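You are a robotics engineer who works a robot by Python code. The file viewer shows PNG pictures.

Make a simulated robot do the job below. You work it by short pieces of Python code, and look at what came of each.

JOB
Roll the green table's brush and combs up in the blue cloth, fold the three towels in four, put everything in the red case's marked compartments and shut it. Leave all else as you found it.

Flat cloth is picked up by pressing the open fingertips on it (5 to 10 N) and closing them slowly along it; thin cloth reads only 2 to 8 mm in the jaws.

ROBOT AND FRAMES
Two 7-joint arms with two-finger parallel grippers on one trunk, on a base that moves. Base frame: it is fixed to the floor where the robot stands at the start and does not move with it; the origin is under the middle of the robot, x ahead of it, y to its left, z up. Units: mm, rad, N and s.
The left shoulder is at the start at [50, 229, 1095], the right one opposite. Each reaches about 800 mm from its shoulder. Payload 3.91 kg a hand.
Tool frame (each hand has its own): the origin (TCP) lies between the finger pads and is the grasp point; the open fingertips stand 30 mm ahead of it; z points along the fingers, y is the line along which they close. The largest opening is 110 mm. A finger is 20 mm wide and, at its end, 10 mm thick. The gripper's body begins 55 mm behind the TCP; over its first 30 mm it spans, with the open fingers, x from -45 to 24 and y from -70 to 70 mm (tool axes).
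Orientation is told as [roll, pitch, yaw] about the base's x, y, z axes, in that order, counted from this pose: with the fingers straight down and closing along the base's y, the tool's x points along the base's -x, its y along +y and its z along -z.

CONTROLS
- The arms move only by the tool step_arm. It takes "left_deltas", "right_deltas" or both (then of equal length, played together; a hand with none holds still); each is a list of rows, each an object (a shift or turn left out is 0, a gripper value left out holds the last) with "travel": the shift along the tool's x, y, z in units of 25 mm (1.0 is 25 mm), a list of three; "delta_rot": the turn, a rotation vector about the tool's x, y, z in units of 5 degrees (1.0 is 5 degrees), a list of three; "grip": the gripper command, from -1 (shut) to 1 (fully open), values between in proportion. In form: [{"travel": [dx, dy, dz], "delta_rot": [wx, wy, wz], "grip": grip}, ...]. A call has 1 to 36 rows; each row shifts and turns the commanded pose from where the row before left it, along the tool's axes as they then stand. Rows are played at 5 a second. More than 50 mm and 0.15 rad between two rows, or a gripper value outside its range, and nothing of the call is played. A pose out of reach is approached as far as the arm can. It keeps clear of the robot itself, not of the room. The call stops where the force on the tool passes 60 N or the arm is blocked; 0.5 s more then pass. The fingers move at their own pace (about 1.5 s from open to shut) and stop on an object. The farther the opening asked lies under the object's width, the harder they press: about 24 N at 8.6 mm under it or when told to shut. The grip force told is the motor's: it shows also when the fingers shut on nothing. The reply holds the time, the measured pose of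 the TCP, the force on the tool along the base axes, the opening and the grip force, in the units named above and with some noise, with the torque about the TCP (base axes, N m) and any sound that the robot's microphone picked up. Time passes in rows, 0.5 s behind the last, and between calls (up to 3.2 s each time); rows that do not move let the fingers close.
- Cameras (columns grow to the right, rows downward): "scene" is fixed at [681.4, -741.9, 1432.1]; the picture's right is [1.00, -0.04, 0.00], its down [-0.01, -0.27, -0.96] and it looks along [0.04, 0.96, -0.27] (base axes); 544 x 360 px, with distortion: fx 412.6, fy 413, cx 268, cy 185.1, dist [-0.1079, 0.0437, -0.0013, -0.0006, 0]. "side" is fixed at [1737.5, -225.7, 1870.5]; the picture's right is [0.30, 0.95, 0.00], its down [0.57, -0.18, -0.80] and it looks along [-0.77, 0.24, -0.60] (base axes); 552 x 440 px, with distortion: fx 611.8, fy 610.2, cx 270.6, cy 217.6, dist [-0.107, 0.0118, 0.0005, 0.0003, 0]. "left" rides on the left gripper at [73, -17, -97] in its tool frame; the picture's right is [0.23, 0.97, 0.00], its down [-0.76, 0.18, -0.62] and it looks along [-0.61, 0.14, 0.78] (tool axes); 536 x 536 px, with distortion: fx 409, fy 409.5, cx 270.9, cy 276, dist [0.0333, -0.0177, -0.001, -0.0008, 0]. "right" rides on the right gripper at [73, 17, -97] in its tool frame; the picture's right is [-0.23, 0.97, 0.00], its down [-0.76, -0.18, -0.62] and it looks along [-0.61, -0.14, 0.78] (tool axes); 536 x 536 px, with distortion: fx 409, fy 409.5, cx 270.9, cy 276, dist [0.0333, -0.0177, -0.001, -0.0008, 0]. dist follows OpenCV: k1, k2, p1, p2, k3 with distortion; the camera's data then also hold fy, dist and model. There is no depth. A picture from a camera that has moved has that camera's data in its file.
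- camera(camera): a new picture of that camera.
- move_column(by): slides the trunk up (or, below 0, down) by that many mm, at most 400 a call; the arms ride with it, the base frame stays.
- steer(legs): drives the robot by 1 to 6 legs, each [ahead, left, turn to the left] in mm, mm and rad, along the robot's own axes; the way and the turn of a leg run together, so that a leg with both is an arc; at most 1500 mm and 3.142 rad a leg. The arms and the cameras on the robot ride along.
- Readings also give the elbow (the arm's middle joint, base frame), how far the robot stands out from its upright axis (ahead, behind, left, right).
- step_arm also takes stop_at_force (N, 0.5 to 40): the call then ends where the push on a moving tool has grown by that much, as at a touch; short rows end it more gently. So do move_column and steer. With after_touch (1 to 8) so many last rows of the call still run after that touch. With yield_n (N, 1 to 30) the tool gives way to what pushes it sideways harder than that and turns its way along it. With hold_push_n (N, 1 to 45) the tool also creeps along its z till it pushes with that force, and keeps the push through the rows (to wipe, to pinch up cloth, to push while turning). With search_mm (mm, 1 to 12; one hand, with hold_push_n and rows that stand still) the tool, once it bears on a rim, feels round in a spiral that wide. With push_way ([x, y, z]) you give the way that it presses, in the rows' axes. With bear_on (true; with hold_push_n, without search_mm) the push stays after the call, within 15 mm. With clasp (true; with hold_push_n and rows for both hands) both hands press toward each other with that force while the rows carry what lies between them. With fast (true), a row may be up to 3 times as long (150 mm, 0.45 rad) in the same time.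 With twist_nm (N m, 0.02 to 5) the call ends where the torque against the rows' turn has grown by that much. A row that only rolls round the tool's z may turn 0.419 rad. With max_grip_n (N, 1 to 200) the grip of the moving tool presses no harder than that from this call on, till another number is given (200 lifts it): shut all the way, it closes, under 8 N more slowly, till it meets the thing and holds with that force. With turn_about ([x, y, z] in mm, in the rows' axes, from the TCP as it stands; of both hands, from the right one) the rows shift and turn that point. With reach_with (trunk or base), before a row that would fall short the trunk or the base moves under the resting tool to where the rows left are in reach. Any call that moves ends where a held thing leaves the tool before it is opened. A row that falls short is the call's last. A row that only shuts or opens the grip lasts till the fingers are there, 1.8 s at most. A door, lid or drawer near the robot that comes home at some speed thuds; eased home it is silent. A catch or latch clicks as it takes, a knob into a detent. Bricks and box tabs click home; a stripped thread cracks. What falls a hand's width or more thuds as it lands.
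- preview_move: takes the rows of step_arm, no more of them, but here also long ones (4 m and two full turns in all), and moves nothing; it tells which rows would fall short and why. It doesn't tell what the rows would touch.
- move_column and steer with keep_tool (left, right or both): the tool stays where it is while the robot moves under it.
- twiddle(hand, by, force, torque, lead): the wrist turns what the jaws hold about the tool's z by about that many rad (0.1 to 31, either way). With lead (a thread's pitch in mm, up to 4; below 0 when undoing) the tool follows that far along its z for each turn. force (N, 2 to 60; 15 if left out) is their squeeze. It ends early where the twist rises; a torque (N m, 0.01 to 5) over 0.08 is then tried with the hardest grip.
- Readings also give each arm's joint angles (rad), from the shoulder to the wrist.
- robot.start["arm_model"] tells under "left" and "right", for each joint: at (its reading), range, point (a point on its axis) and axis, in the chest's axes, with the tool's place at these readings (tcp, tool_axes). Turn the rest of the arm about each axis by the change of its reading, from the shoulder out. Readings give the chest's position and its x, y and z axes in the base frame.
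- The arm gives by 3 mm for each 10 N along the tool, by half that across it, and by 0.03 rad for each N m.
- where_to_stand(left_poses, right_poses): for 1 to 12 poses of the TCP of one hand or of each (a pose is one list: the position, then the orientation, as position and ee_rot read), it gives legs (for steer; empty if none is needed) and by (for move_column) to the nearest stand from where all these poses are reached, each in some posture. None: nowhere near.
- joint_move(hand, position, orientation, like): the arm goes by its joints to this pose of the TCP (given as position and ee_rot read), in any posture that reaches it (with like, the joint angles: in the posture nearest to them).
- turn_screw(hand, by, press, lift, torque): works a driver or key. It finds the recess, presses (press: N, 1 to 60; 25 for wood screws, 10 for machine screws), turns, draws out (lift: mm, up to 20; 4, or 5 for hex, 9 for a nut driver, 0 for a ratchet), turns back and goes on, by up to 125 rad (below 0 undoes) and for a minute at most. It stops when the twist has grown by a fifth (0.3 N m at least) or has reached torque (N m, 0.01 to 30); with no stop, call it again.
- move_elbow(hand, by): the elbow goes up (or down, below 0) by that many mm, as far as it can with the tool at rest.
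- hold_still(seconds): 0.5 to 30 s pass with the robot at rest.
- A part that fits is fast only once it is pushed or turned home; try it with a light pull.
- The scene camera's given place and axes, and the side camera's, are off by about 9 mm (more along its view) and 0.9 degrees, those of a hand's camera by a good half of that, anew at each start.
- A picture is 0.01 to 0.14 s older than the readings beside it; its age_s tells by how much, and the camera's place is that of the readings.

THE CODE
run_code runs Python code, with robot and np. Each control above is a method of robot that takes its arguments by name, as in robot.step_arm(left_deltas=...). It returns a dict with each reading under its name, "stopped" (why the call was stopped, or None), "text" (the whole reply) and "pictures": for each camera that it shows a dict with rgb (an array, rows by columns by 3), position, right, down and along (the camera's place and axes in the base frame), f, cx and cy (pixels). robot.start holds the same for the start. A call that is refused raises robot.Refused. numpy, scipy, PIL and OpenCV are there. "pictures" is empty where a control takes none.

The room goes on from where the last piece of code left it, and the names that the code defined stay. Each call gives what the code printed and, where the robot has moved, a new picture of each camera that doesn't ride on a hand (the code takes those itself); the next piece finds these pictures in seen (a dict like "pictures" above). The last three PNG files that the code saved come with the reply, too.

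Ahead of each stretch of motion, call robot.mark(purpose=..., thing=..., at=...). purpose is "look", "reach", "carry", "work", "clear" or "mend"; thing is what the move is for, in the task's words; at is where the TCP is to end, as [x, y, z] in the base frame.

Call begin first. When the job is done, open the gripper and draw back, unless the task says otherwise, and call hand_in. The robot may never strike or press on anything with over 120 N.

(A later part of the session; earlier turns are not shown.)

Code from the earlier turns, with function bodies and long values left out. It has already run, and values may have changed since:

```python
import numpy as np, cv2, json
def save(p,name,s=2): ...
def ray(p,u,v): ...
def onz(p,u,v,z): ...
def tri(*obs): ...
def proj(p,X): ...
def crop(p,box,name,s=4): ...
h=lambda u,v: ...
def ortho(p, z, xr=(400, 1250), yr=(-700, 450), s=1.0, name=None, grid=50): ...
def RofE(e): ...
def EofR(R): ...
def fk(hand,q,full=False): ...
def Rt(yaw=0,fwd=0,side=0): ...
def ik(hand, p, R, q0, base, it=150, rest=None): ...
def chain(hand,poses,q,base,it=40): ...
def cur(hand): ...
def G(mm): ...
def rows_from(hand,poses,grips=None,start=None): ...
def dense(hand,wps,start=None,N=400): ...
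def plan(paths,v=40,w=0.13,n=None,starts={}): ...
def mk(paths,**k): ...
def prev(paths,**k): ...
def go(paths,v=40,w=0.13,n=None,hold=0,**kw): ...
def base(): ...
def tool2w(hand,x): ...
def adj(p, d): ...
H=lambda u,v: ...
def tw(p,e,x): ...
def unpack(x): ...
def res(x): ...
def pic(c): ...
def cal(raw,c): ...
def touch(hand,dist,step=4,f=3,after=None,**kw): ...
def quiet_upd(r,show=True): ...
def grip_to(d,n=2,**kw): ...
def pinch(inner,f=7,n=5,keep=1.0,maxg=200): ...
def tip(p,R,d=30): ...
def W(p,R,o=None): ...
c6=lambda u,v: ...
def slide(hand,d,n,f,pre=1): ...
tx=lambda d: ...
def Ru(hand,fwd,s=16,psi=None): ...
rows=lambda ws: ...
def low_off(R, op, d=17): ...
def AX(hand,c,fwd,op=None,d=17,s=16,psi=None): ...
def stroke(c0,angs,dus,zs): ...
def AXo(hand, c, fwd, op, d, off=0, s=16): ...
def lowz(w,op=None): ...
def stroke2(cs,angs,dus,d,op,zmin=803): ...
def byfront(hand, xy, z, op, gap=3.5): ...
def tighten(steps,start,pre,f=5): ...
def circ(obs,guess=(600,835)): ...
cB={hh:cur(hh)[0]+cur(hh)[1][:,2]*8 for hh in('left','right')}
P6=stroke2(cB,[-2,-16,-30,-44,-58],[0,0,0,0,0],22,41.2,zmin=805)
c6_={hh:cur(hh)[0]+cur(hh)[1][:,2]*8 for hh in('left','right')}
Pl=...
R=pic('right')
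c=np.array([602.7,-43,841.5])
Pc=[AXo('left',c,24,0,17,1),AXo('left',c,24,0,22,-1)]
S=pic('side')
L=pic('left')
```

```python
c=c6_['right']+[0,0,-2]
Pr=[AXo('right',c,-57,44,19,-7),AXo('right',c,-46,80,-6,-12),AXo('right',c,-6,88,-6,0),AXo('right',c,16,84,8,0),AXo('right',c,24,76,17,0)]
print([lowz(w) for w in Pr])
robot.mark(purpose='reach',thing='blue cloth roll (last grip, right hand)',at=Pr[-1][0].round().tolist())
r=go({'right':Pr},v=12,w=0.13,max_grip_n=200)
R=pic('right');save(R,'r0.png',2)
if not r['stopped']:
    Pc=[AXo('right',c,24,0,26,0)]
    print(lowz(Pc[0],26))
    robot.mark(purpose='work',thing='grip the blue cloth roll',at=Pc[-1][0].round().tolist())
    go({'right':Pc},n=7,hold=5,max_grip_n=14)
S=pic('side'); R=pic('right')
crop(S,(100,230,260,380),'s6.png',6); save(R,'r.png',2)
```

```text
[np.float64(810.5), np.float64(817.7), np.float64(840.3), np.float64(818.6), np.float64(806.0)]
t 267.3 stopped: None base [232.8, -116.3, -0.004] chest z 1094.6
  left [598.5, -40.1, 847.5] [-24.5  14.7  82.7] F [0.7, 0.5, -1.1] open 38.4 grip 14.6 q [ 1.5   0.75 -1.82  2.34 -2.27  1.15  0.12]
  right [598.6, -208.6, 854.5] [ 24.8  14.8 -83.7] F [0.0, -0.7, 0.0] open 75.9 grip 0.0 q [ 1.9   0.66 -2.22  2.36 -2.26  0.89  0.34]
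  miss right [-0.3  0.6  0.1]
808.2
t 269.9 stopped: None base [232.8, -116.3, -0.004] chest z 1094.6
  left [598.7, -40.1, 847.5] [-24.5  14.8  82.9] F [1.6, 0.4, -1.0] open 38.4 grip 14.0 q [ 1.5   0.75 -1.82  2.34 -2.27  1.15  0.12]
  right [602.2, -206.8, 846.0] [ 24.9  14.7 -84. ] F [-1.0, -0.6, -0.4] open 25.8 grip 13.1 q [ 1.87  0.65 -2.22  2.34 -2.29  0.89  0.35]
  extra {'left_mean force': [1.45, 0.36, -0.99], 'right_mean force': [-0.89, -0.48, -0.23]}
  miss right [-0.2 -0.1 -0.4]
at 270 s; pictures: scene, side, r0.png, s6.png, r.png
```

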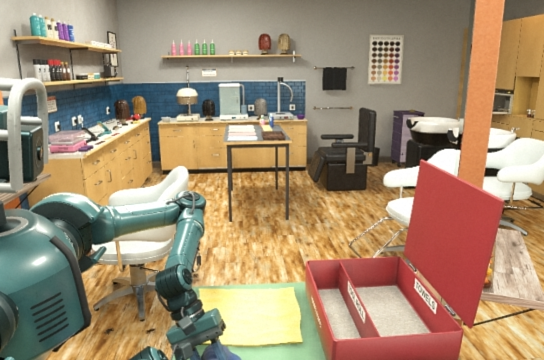

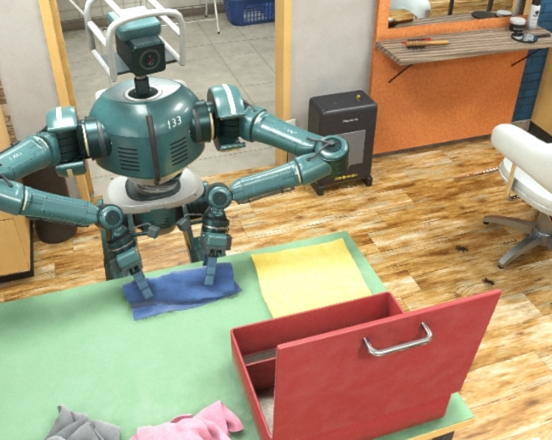

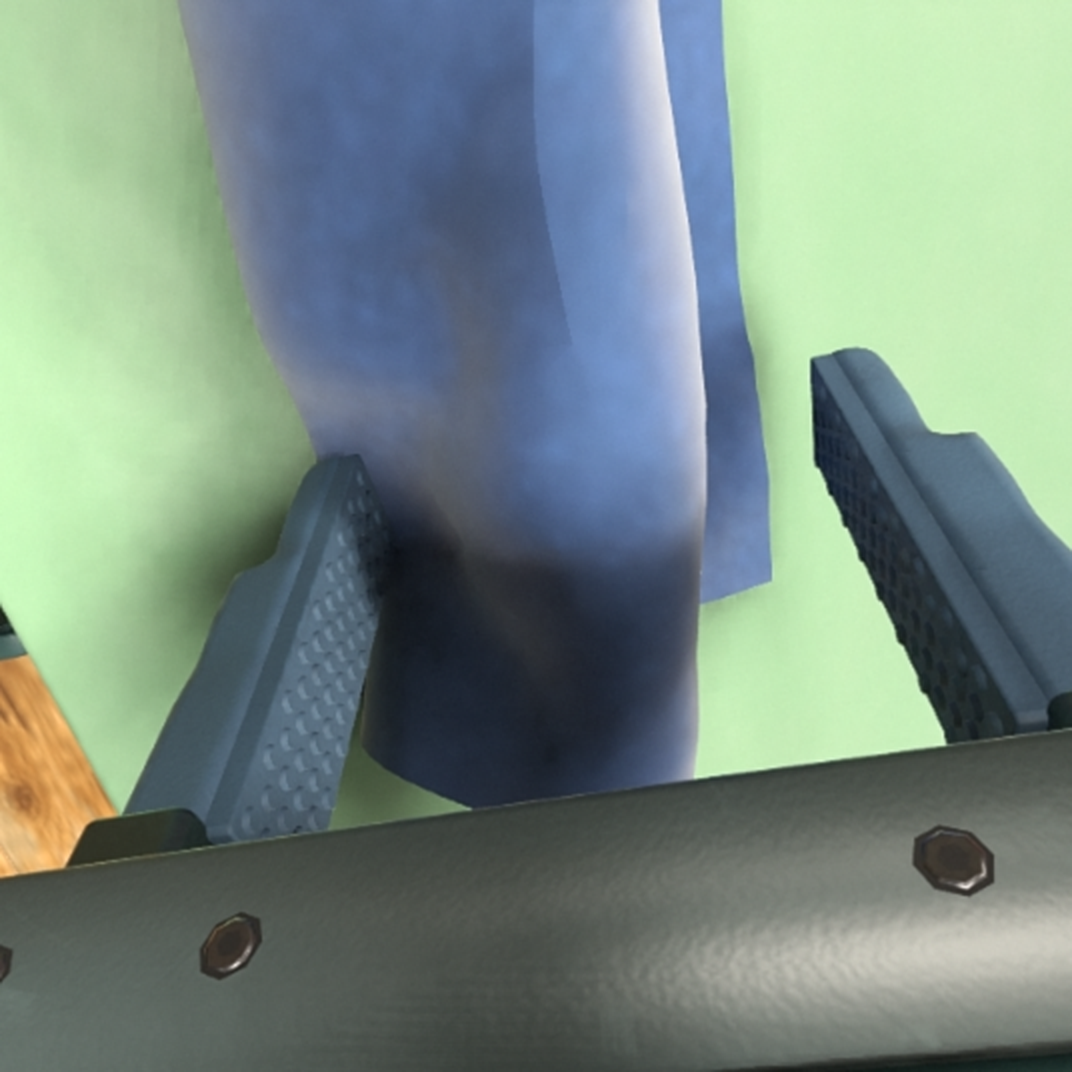

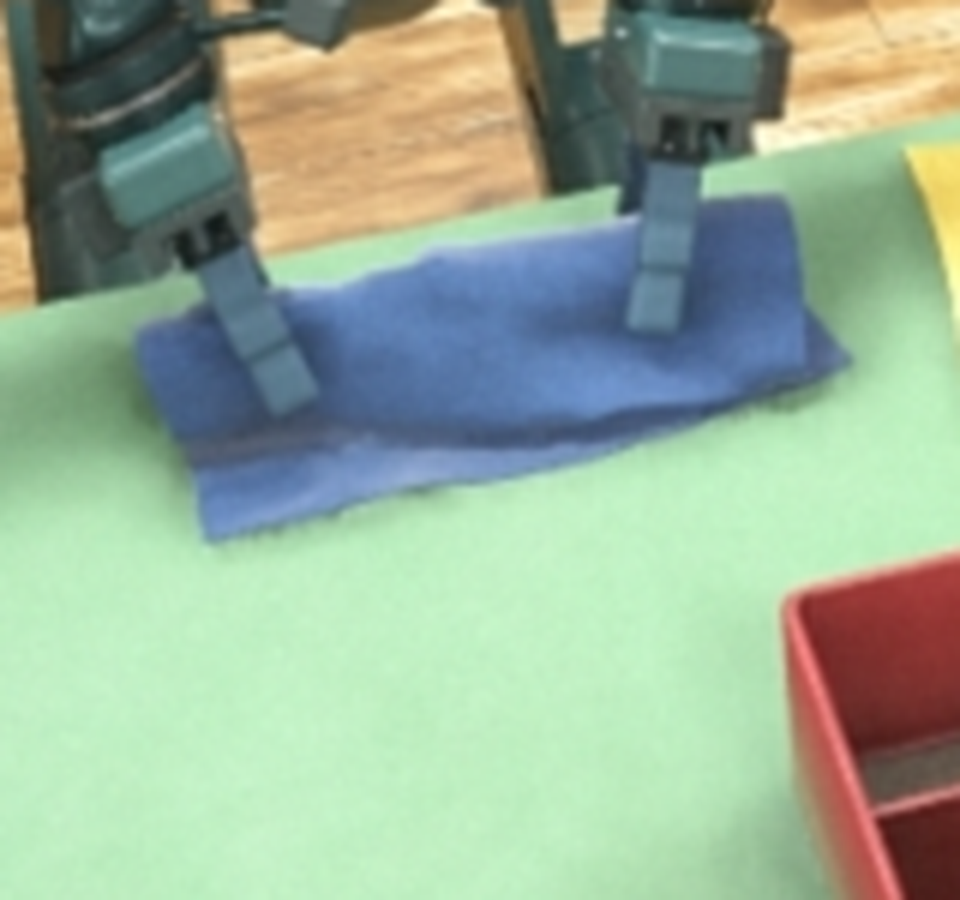

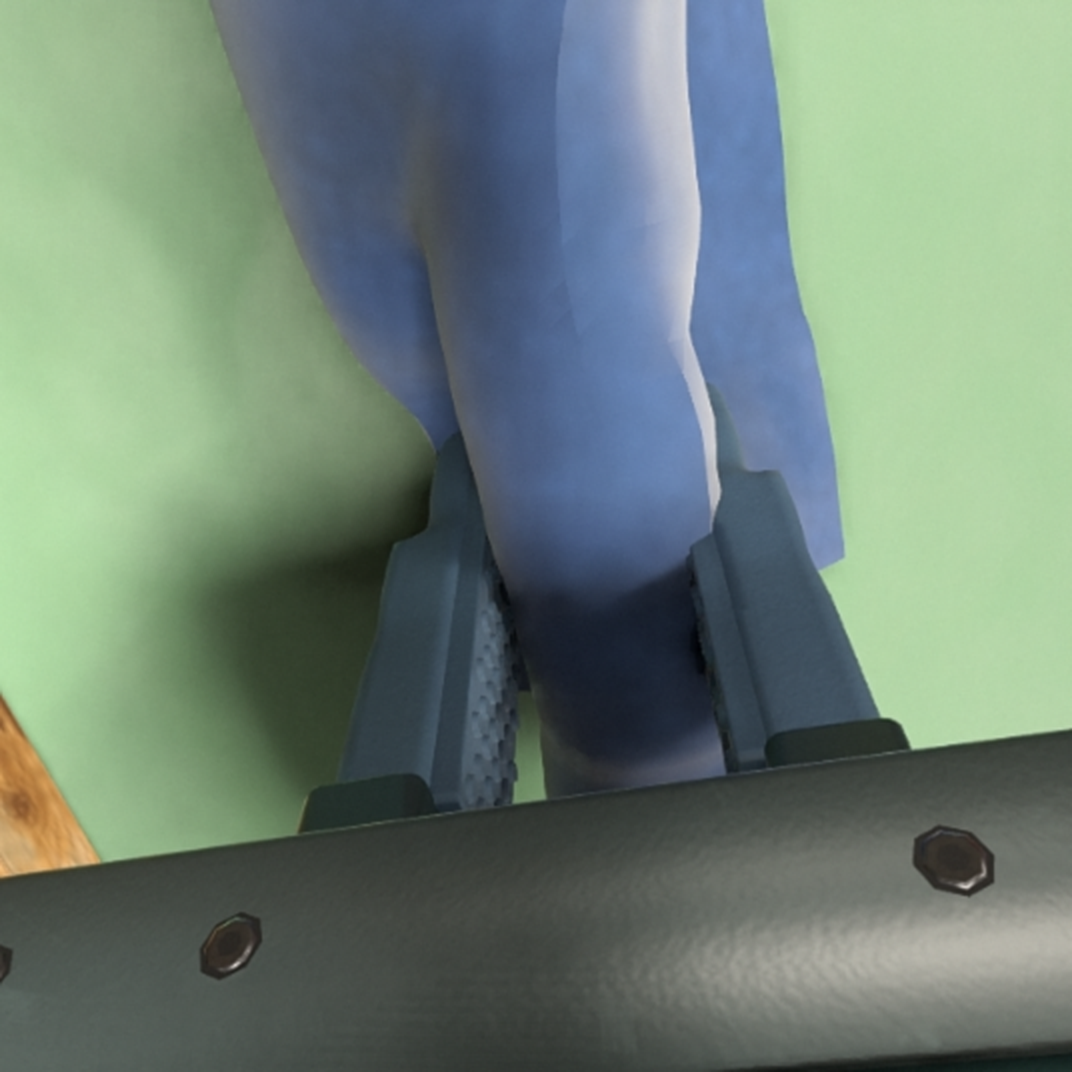

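```python
print('R back',[onz(R,*h(u,v),810).round().tolist() for u,v in[(212,5),(300,270),(420,420)]])
print('tail',[onz(S,*c6(u,v),802).round().tolist() for u,v in[(207,542),(500,480),(700,418),(850,360)]])
print('lobe',[onz(S,*c6(u,v),810).round().tolist() for u,v in[(200,440),(330,425),(500,432),(700,400),(805,375)]])
cB={hh:cur(hh)[0]+cur(hh)[1][:,2]*7 for hh in('left','right')};print(cB)
P7={hh:[AX(hh,[cB[hh][0]-6,cB[hh][1],847],20,d=23),AX(hh,[cB[hh][0]-34,cB[hh][1],846],14,d=23),AX(hh,[cB[hh][0]-44,cB[hh][1],836.5],11,d=23)] for hh in cB}
print([lowz(w,39) for w in P7['left']])
robot.mark(purpose='mend',thing='blue cloth: bare the tail of the slack roll',at=P7['left'][-1][0].round().tolist())
go(P7,v=9)
S=pic('side'); L=pic('left'); R=pic('right')
crop(S,(100,230,260,380),'s6.png',6); save(L,'l.png',2); save(R,'r.png',2)
```

```text
R back [[578.0, -123.0, 810.0], [578.0, -158.0, 810.0], [589.0, -186.0, 810.0]]
tail [[674.0, -246.0, 802.0], [674.0, -127.0, 802.0], [663.0, -42.0, 802.0], [648.0, 26.0, 802.0]]
lobe [[623.0, -241.0, 810.0], [630.0, -189.0, 810.0], [655.0, -123.0, 810.0], [661.0, -41.0, 810.0], [659.0, 4.0, 810.0]]
{'left': array([601.37607031, -42.07119481, 841.33939624]), 'right': array([ 604.95851068, -204.88664212,  839.85755094])}
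[np.float64(813.5), np.float64(814.7), np.float64(806.5)]
t 271.8 stopped: None base [232.8, -116.3, -0.004] chest z 1094.8
  left [557.2, -40.3, 842.4] [-11.6  15.7  86.1] F [2.7, -1.3, -1.0] open 38.6 grip 14.8 q [ 1.49  0.76 -1.79  2.36 -2.03  1.15  0.08]
  right [559.5, -206.5, 843.3] [ 11.8  15.9 -87.4] F [-1.9, 0.7, 0.2] open 25.8 grip 13.2 q [ 1.91  0.65 -2.23  2.37 -2.    0.82  0.25]
  miss left [ 1.1 -0.2 -0.7]
  miss right [-0.2  0.3  0.2]
at 272 s; pictures: scene, side, s6.png, l.png, r.png
```

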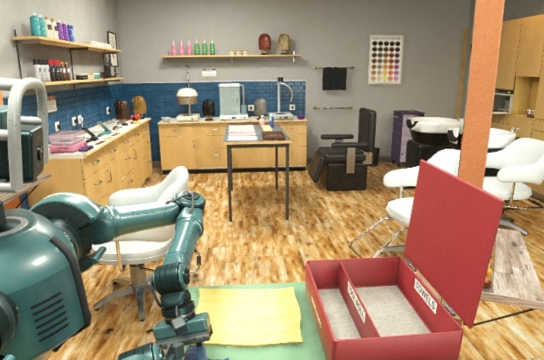

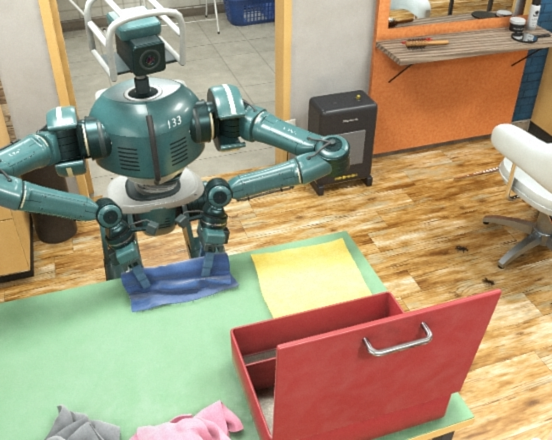

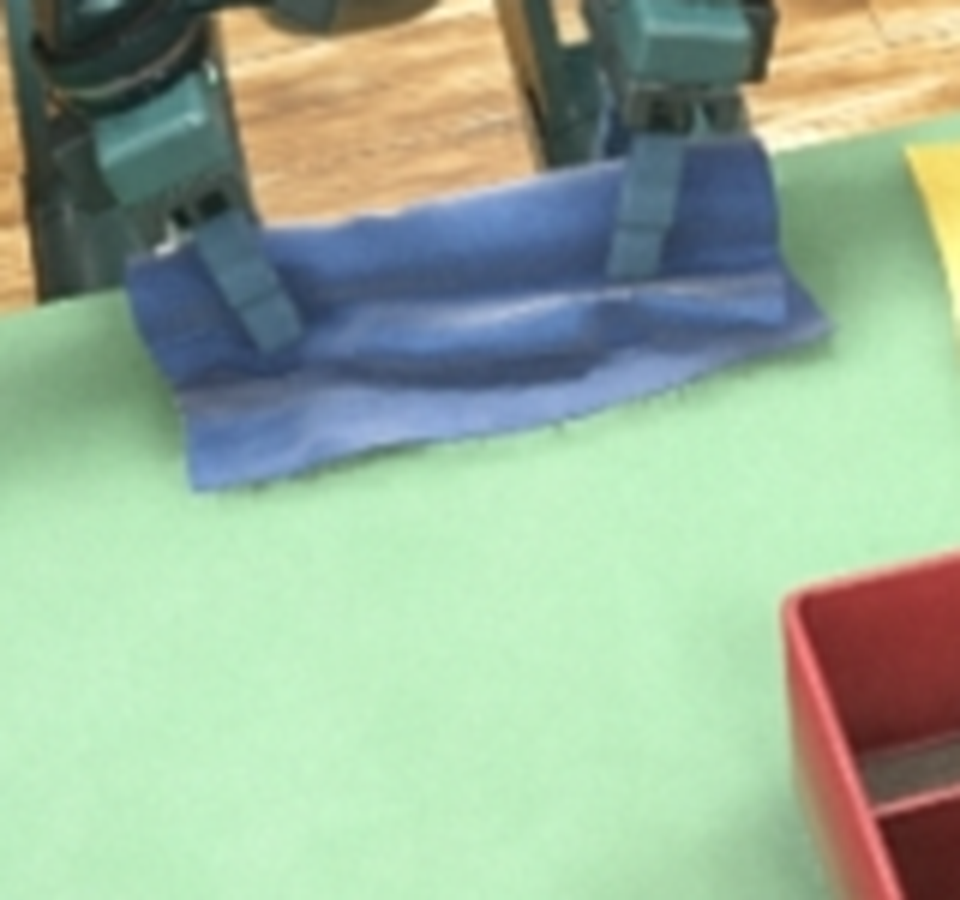

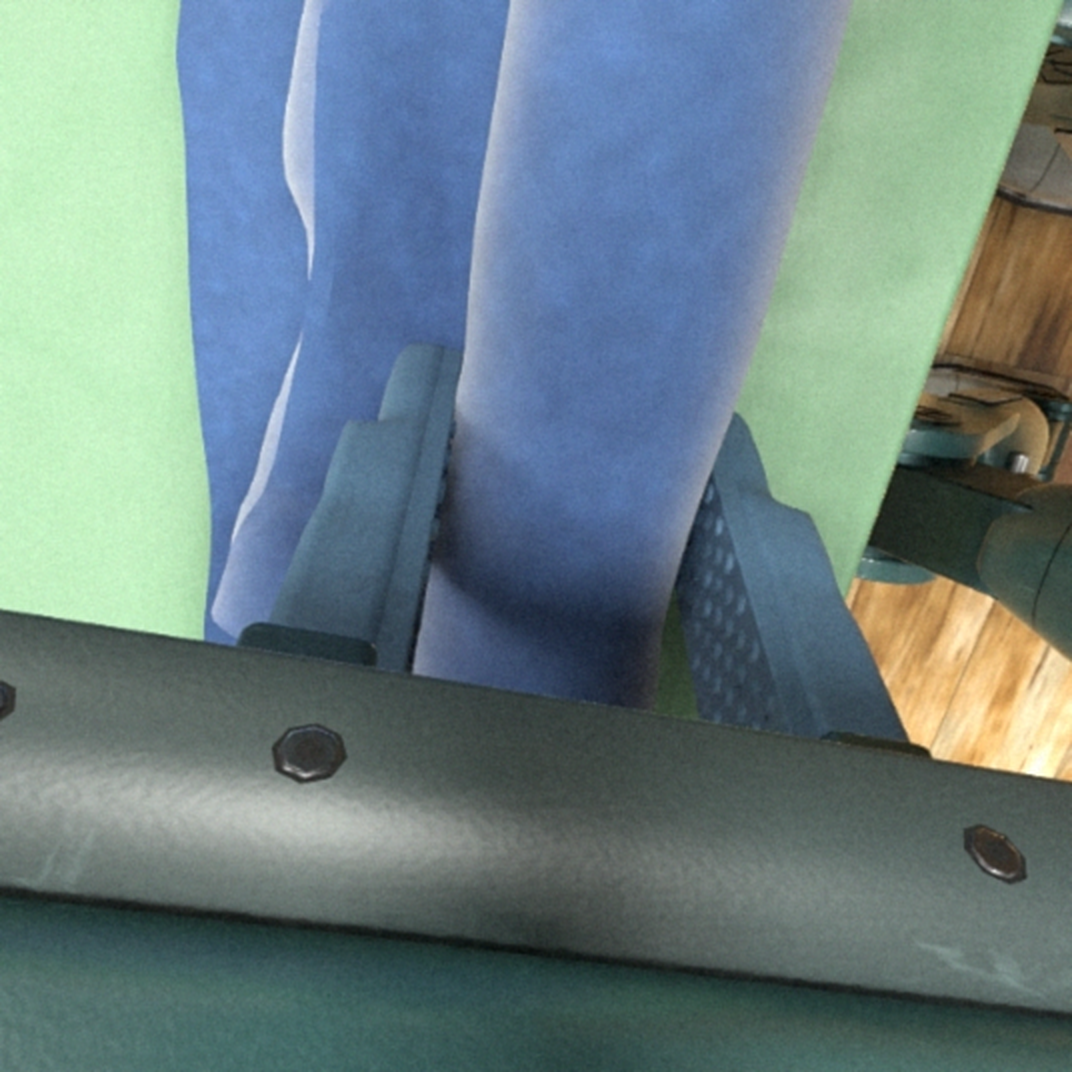

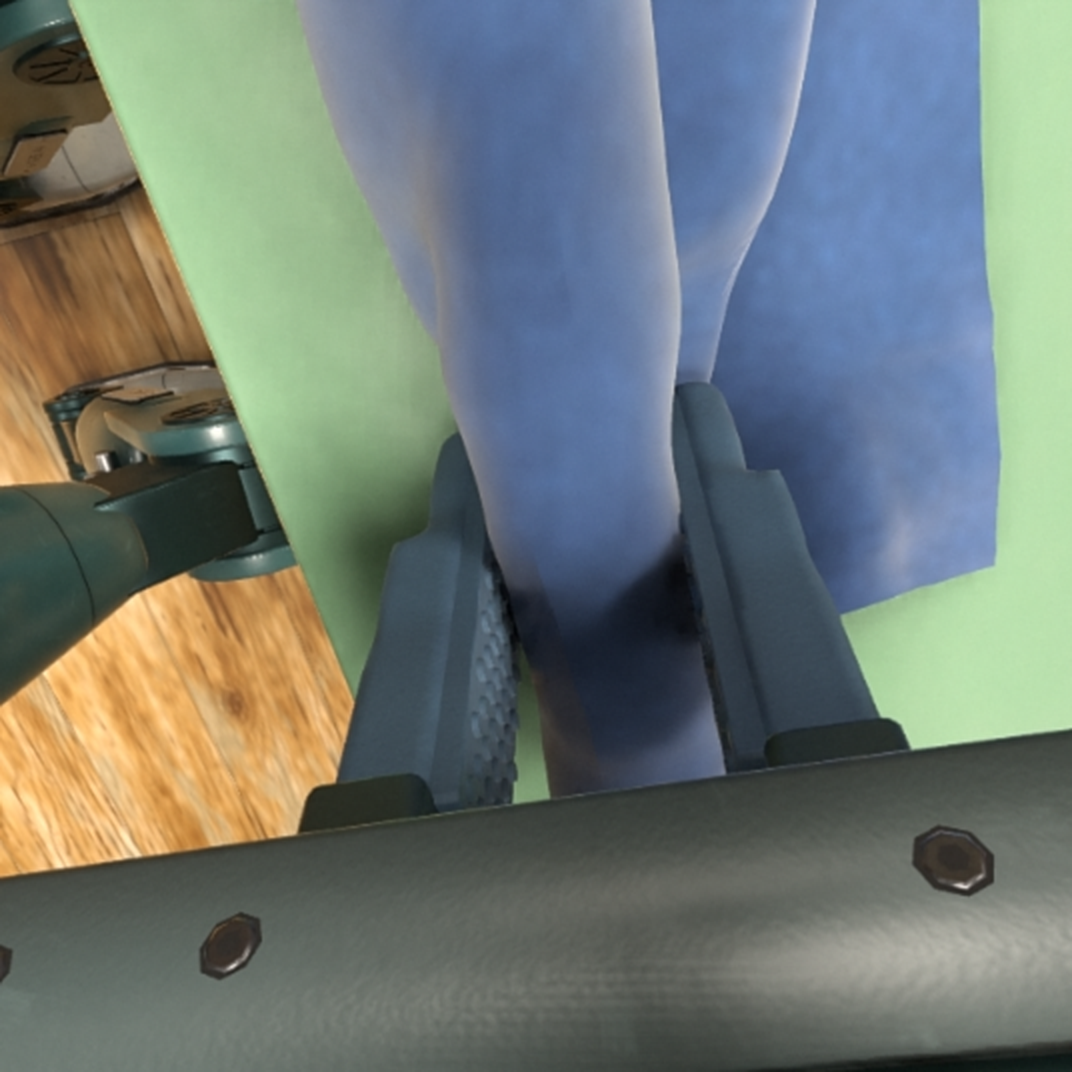

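```python
cB={hh:cur(hh)[0]+cur(hh)[1][:,2]*7 for hh in('left','right')};print(cB)
P7={hh:[AX(hh,[558.5,cB[hh][1]+40,836.5],9,d=23)] for hh in cB}
robot.mark(purpose='mend',thing='blue cloth roll: shift clear of the towel space',at=P7['left'][-1][0].round().tolist())
go(P7,v=10)
S=pic('side'); L=pic('left'); R=pic('right')
crop(S,(100,230,260,380),'s6.png',6); save(L,'l.png',2); save(R,'r.png',2)
```

```text
{'left': array([558.47547207, -42.24645629, 835.7981458 ]), 'right': array([ 560.84647406, -204.5639363 ,  836.70919846])}
t 273.2 stopped: None base [232.8, -116.3, -0.004] chest z 1095.5
  left [557.1, -0.2, 843.2] [-9.4 15.9 86.3] F [0.9, -0.5, -1.1] open 38.6 grip 14.6 q [ 1.52  0.92 -1.82  2.38 -1.94  1.1  -0.08]
  right [557.5, -166.6, 843.0] [  9.2  15.5 -88.6] F [-0.8, -0.6, 0.1] open 25.8 grip 13.5 q [ 1.88  0.49 -2.16  2.29 -1.91  0.84  0.31]
  miss left [-0.4  0.1  0.1]
  miss right [ 0.1 -0.1 -0.1]
at 273 s; pictures: scene, side, s6.png, l.png, r.png
```

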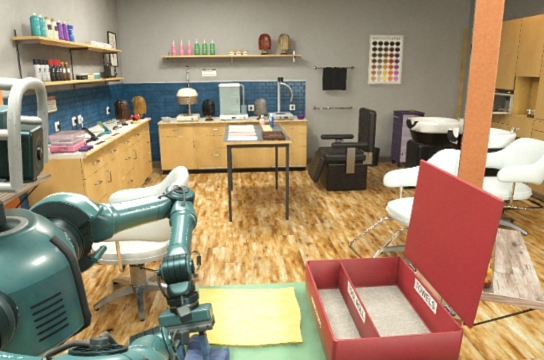

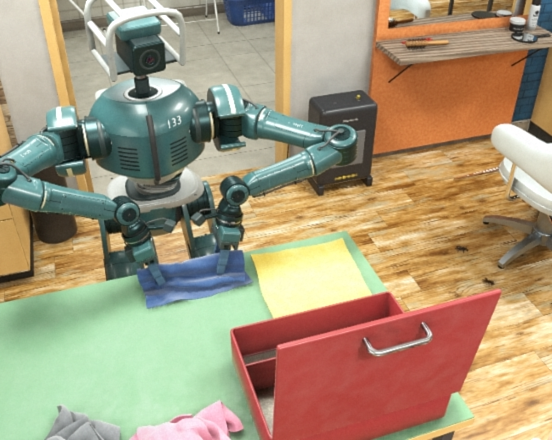

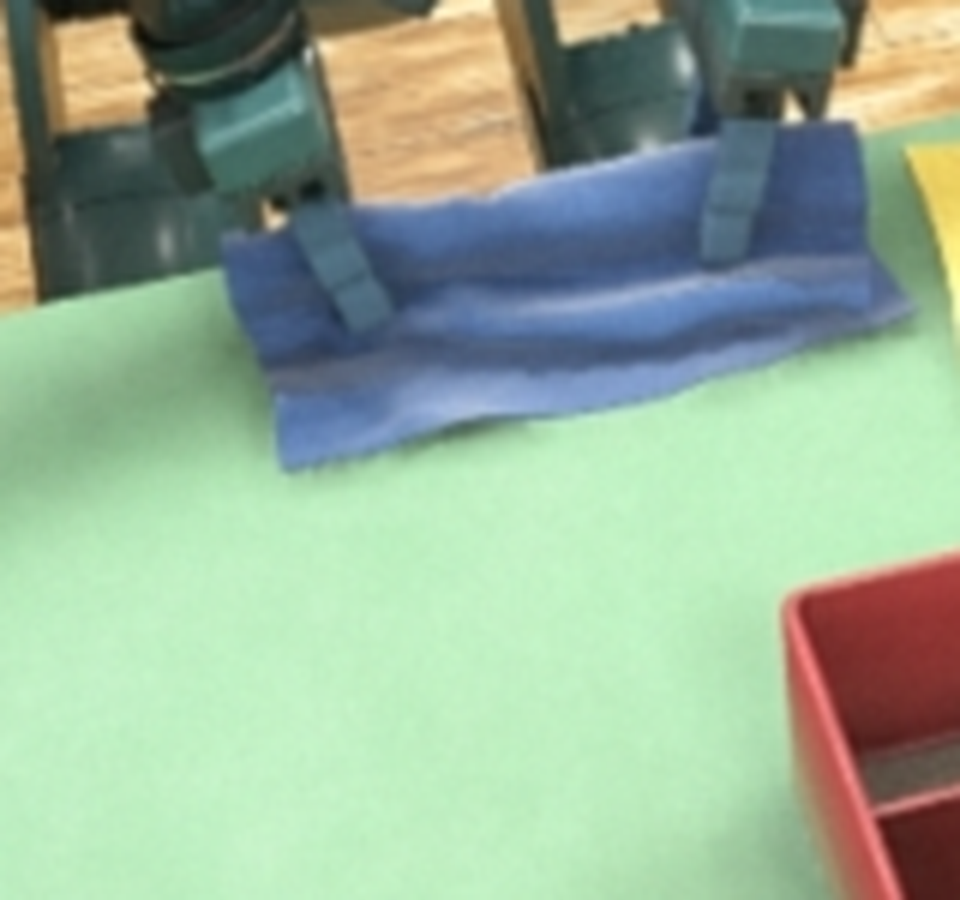

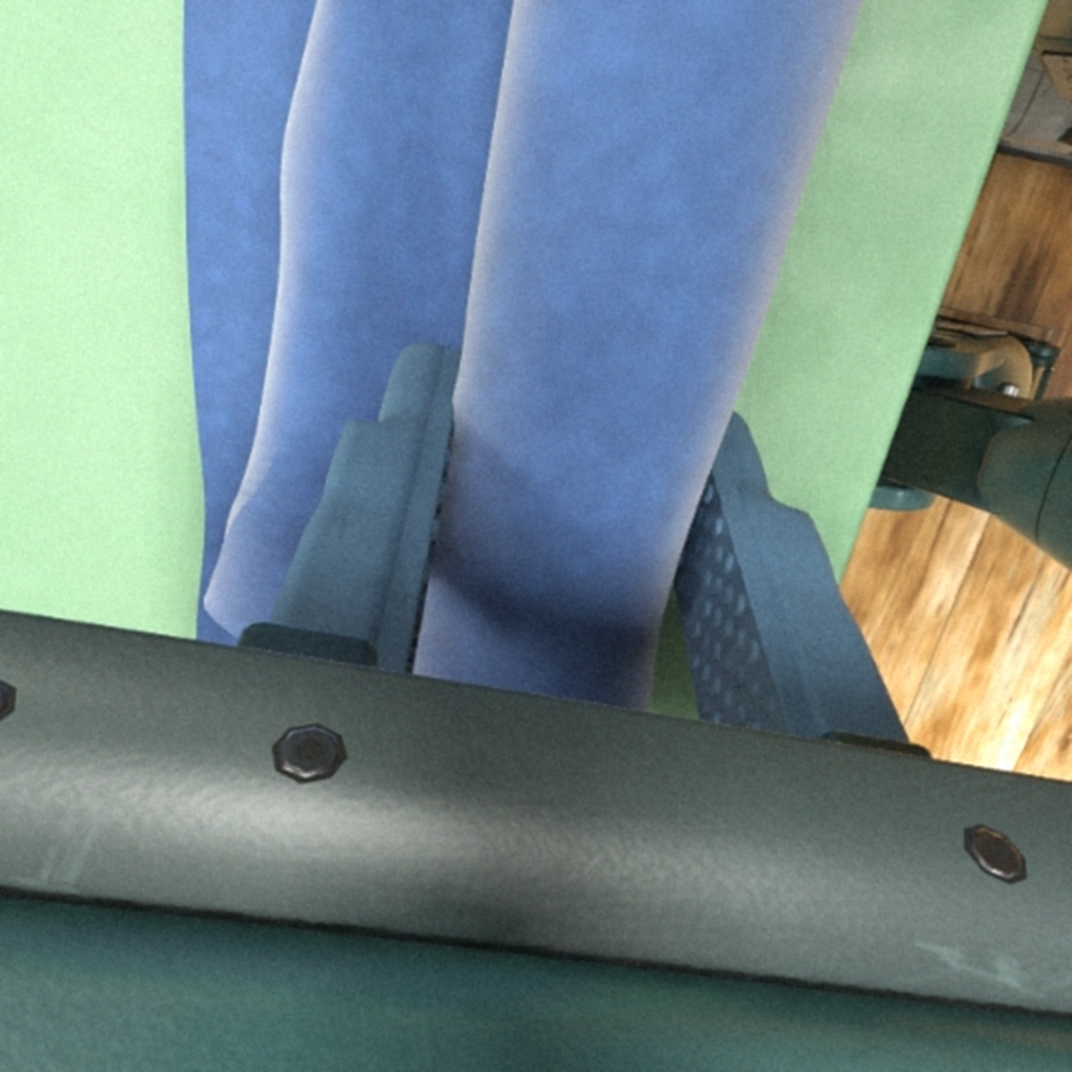

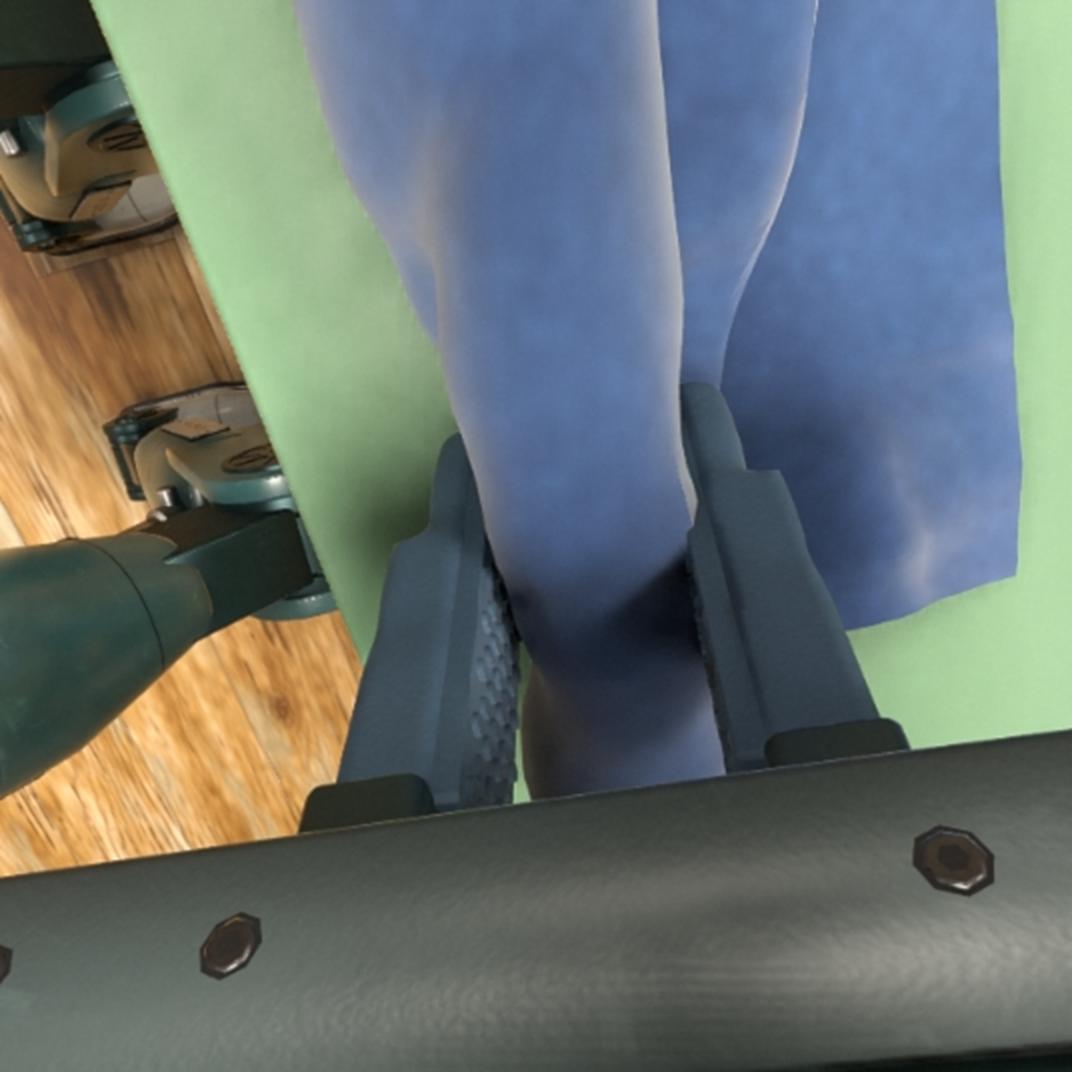

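```python
print('L tail',[onz(L,*h(u,v),802).round().tolist() for u,v in[(184,5),(190,300),(203,480),(198,635)]])
for z in(812,820,826):print(z,'L nose',[onz(L,*h(u,v),z).round().tolist() for u,v in[(315,5),(281,190),(265,400),(228,530),(205,600)]],'S nose',[onz(S,*c6(u,v),z).round().tolist() for u,v in[(640,340),(740,318),(865,305)]])
print('R tail',[onz(R,*h(u,v),802).round().tolist() for u,v in[(998,5),(1012,310),(1017,575)]])
print('R nose',[onz(R,*h(u,v),815).round().tolist() for u,v in[(818,5),(790,180),(722,375)]])
print('S tail',[onz(S,*c6(u,v),802).round().tolist() for u,v in[(285,470),(400,440),(600,413),(760,365),(915,315)]])
```

```text
L tail [[638.0, -60.0, 802.0], [635.0, -13.0, 802.0], [631.0, 22.0, 802.0], [630.0, 58.0, 802.0]]
812 L nose [[612.0, -62.0, 812.0], [615.0, -35.0, 812.0], [615.0, -0.0, 812.0], [621.0, 27.0, 812.0], [624.0, 43.0, 812.0]] S nose [[620.0, -57.0, 812.0], [620.0, -14.0, 812.0], [628.0, 39.0, 812.0]]
820 L nose [[609.0, -61.0, 820.0], [612.0, -36.0, 820.0], [612.0, -2.0, 820.0], [617.0, 23.0, 820.0], [621.0, 38.0, 820.0]] S nose [[629.0, -58.0, 820.0], [628.0, -15.0, 820.0], [636.0, 37.0, 820.0]]
826 L nose [[607.0, -60.0, 826.0], [610.0, -36.0, 826.0], [610.0, -4.0, 826.0], [615.0, 20.0, 826.0], [618.0, 35.0, 826.0]] S nose [[635.0, -59.0, 826.0], [635.0, -17.0, 826.0], [642.0, 35.0, 826.0]]
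R tail [[643.0, -107.0, 802.0], [645.0, -156.0, 802.0], [644.0, -211.0, 802.0]]
R nose [[609.0, -102.0, 815.0], [602.0, -124.0, 815.0], [587.0, -151.0, 815.0]]
S tail [[642.0, -210.0, 802.0], [639.0, -162.0, 802.0], [648.0, -80.0, 802.0], [640.0, -10.0, 802.0], [630.0, 60.0, 802.0]]
at 273 s; pictures: none, as the robot has not moved
```

```python
yl=-12
Pm={'left':[W((561.5,-8,817),Ru('left',8),58),W((560,-8,862),Ru('left',4),58),W((590,yl,874),Ru('left',4),12),W((634,yl,850),Ru('left',4),12),W((637,yl,807),Ru('left',4),12)]}
robot.mark(purpose='mend',thing='blue cloth: tighten the slack roll',at=Pm['left'][-1][0].round().tolist())
go(Pm,n=12,max_grip_n=200)
L=pic('left');save(L,'l0.png',2)
go({'left':[W((602,yl,806.5),Ru('left',1),12)]},v=7)
S=pic('side'); L=pic('left'); R=pic('right')
crop(S,(100,230,260,380),'s6.png',6); save(L,'l.png',2)
```

```text
t 276.0 stopped: None base [232.8, -116.3, -0.004] chest z 1095.4
  left [635.4, -3.0, 836.2] [-4.3 15.8 88.2] F [1.1, -0.3, 0.5] open 12.3 grip 0.0 q [ 1.52  0.81 -1.77  2.04 -1.69  1.09 -0.35]
  right [557.7, -166.7, 843.1] [  9.2  15.5 -88.5] F [-0.4, -0.3, 0.5] open 25.8 grip 12.6 q [ 1.88  0.49 -2.16  2.29 -1.91  0.84  0.31]
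  miss left [0.3 0.7 0.4]
t 277.5 stopped: None base [232.8, -116.3, -0.004] chest z 1095.4
  left [601.2, -4.4, 836.3] [-1.  15.8 89.2] F [1.5, 0.2, -0.1] open 12.3 grip 0.1 q [ 1.51  0.83 -1.77  2.13 -1.68  1.12 -0.28]
  right [557.6, -166.8, 843.0] [  9.2  15.5 -88.4] F [-0.5, -0.7, 0.2] open 25.8 grip 13.0 q [ 1.88  0.49 -2.16  2.29 -1.91  0.84  0.31]
  miss left [-0.4 -0.7  1. ]
at 278 s; pictures: scene, side, l0.png, s6.png, l.png
```

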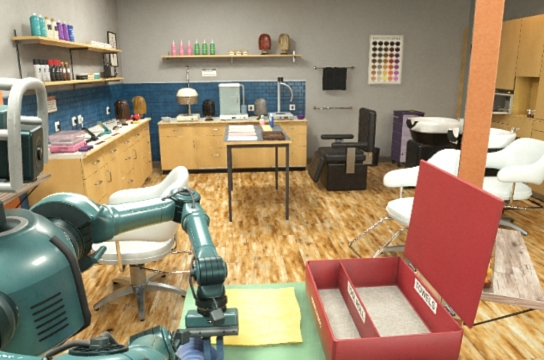

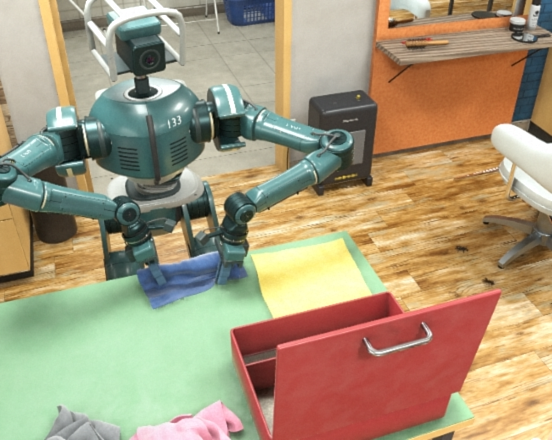

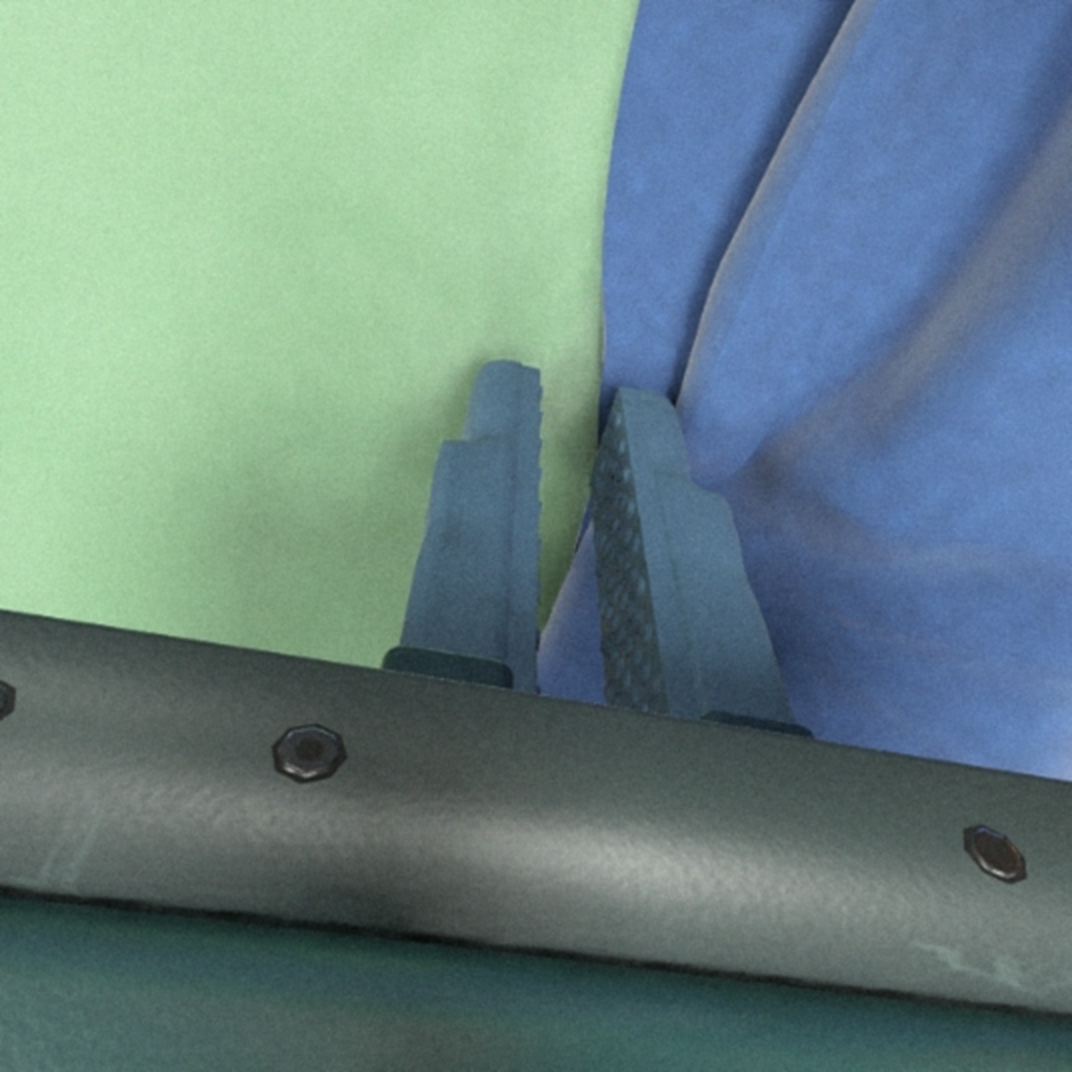

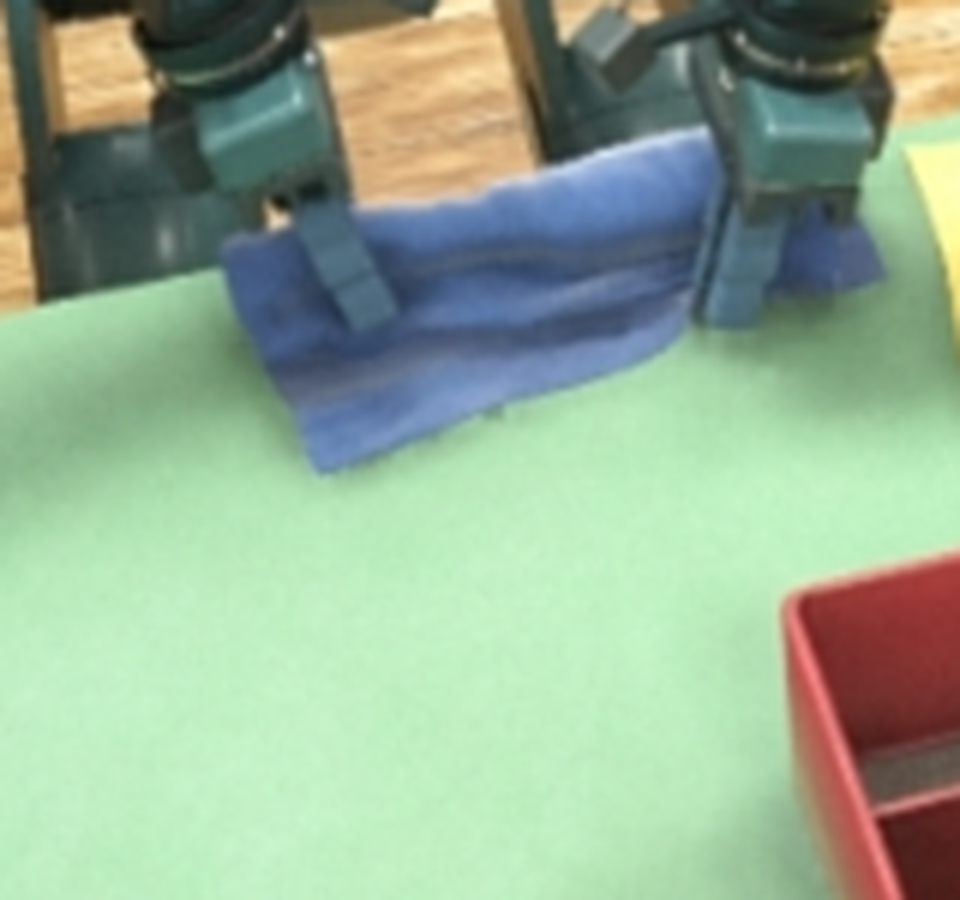

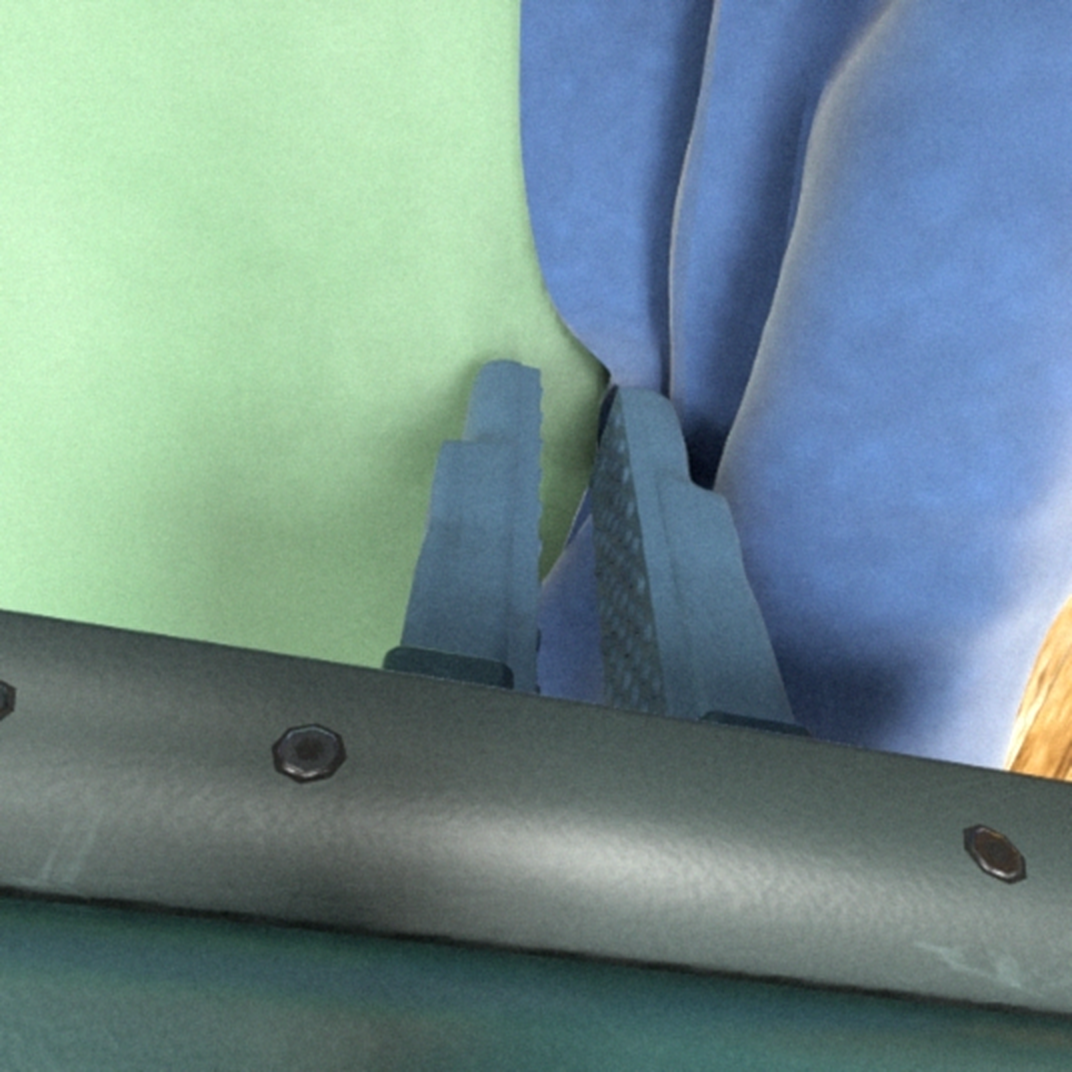

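```python
def ontool(pc,hand,u,v,x=10):
    p,Rr=cur(hand);o,d=ray(pc,u,v);o=Rr.T@(o-p);d=Rr.T@d
    return (o+d*(x-o[0])/d[0]).round(1)
for uv in[(540,372),(482,364),(470,400),(463,438),(441,441),(430,510),(420,560),(402,645),(384,655),(540,690)]: print(uv,ontool(L,'left',*h(*uv)))
print('L tail',[onz(L,*h(u,v),802).round().tolist() for u,v in[(520,5),(521,130),(545,290),(608,370)]])
print('L nose',[onz(L,*h(u,v),812).round().tolist() for u,v in[(715,5),(690,150),(670,270),(670,390)]])
print('S tail',[onz(S,*c6(u,v),802).round().tolist() for u,v in[(320,472),(420,435),(520,402),(640,363),(685,335),(882,278)]])
print('S nose',[onz(S,*c6(u,v),810).round().tolist() for u,v in[(280,375),(420,340),(520,330),(660,305)]])
R=pic('right');save(R,'r.png',2)
```

```text
(540, 372) [10.  -6.3 26.9]
(482, 364) [ 10.  -15.8  25.1]
(470, 400) [ 10.  -16.8  12.6]
(463, 438) [ 10.  -16.9   1.5]
(441, 441) [ 10.  -19.8  -0.4]
(430, 510) [ 10.  -19.4 -16.4]
(420, 560) [ 10.  -19.4 -25.9]
(402, 645) [ 10.  -19.5 -39.2]
(384, 655) [ 10.  -21.  -40.9]
(540, 690) [ 10.   -5.7 -42.1]
L tail [[621.0, -72.0, 802.0], [618.0, -56.0, 802.0], [609.0, -33.0, 802.0], [595.0, -22.0, 802.0]]
L nose [[594.0, -76.0, 812.0], [593.0, -58.0, 812.0], [591.0, -41.0, 812.0], [586.0, -23.0, 812.0]]
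S tail [[648.0, -197.0, 802.0], [639.0, -154.0, 802.0], [632.0, -111.0, 802.0], [624.0, -58.0, 802.0], [613.0, -36.0, 802.0], [603.0, 52.0, 802.0]]
S nose [[595.0, -204.0, 810.0], [591.0, -145.0, 810.0], [597.0, -103.0, 810.0], [600.0, -44.0, 810.0]]
at 278 s; pictures: r.png
```

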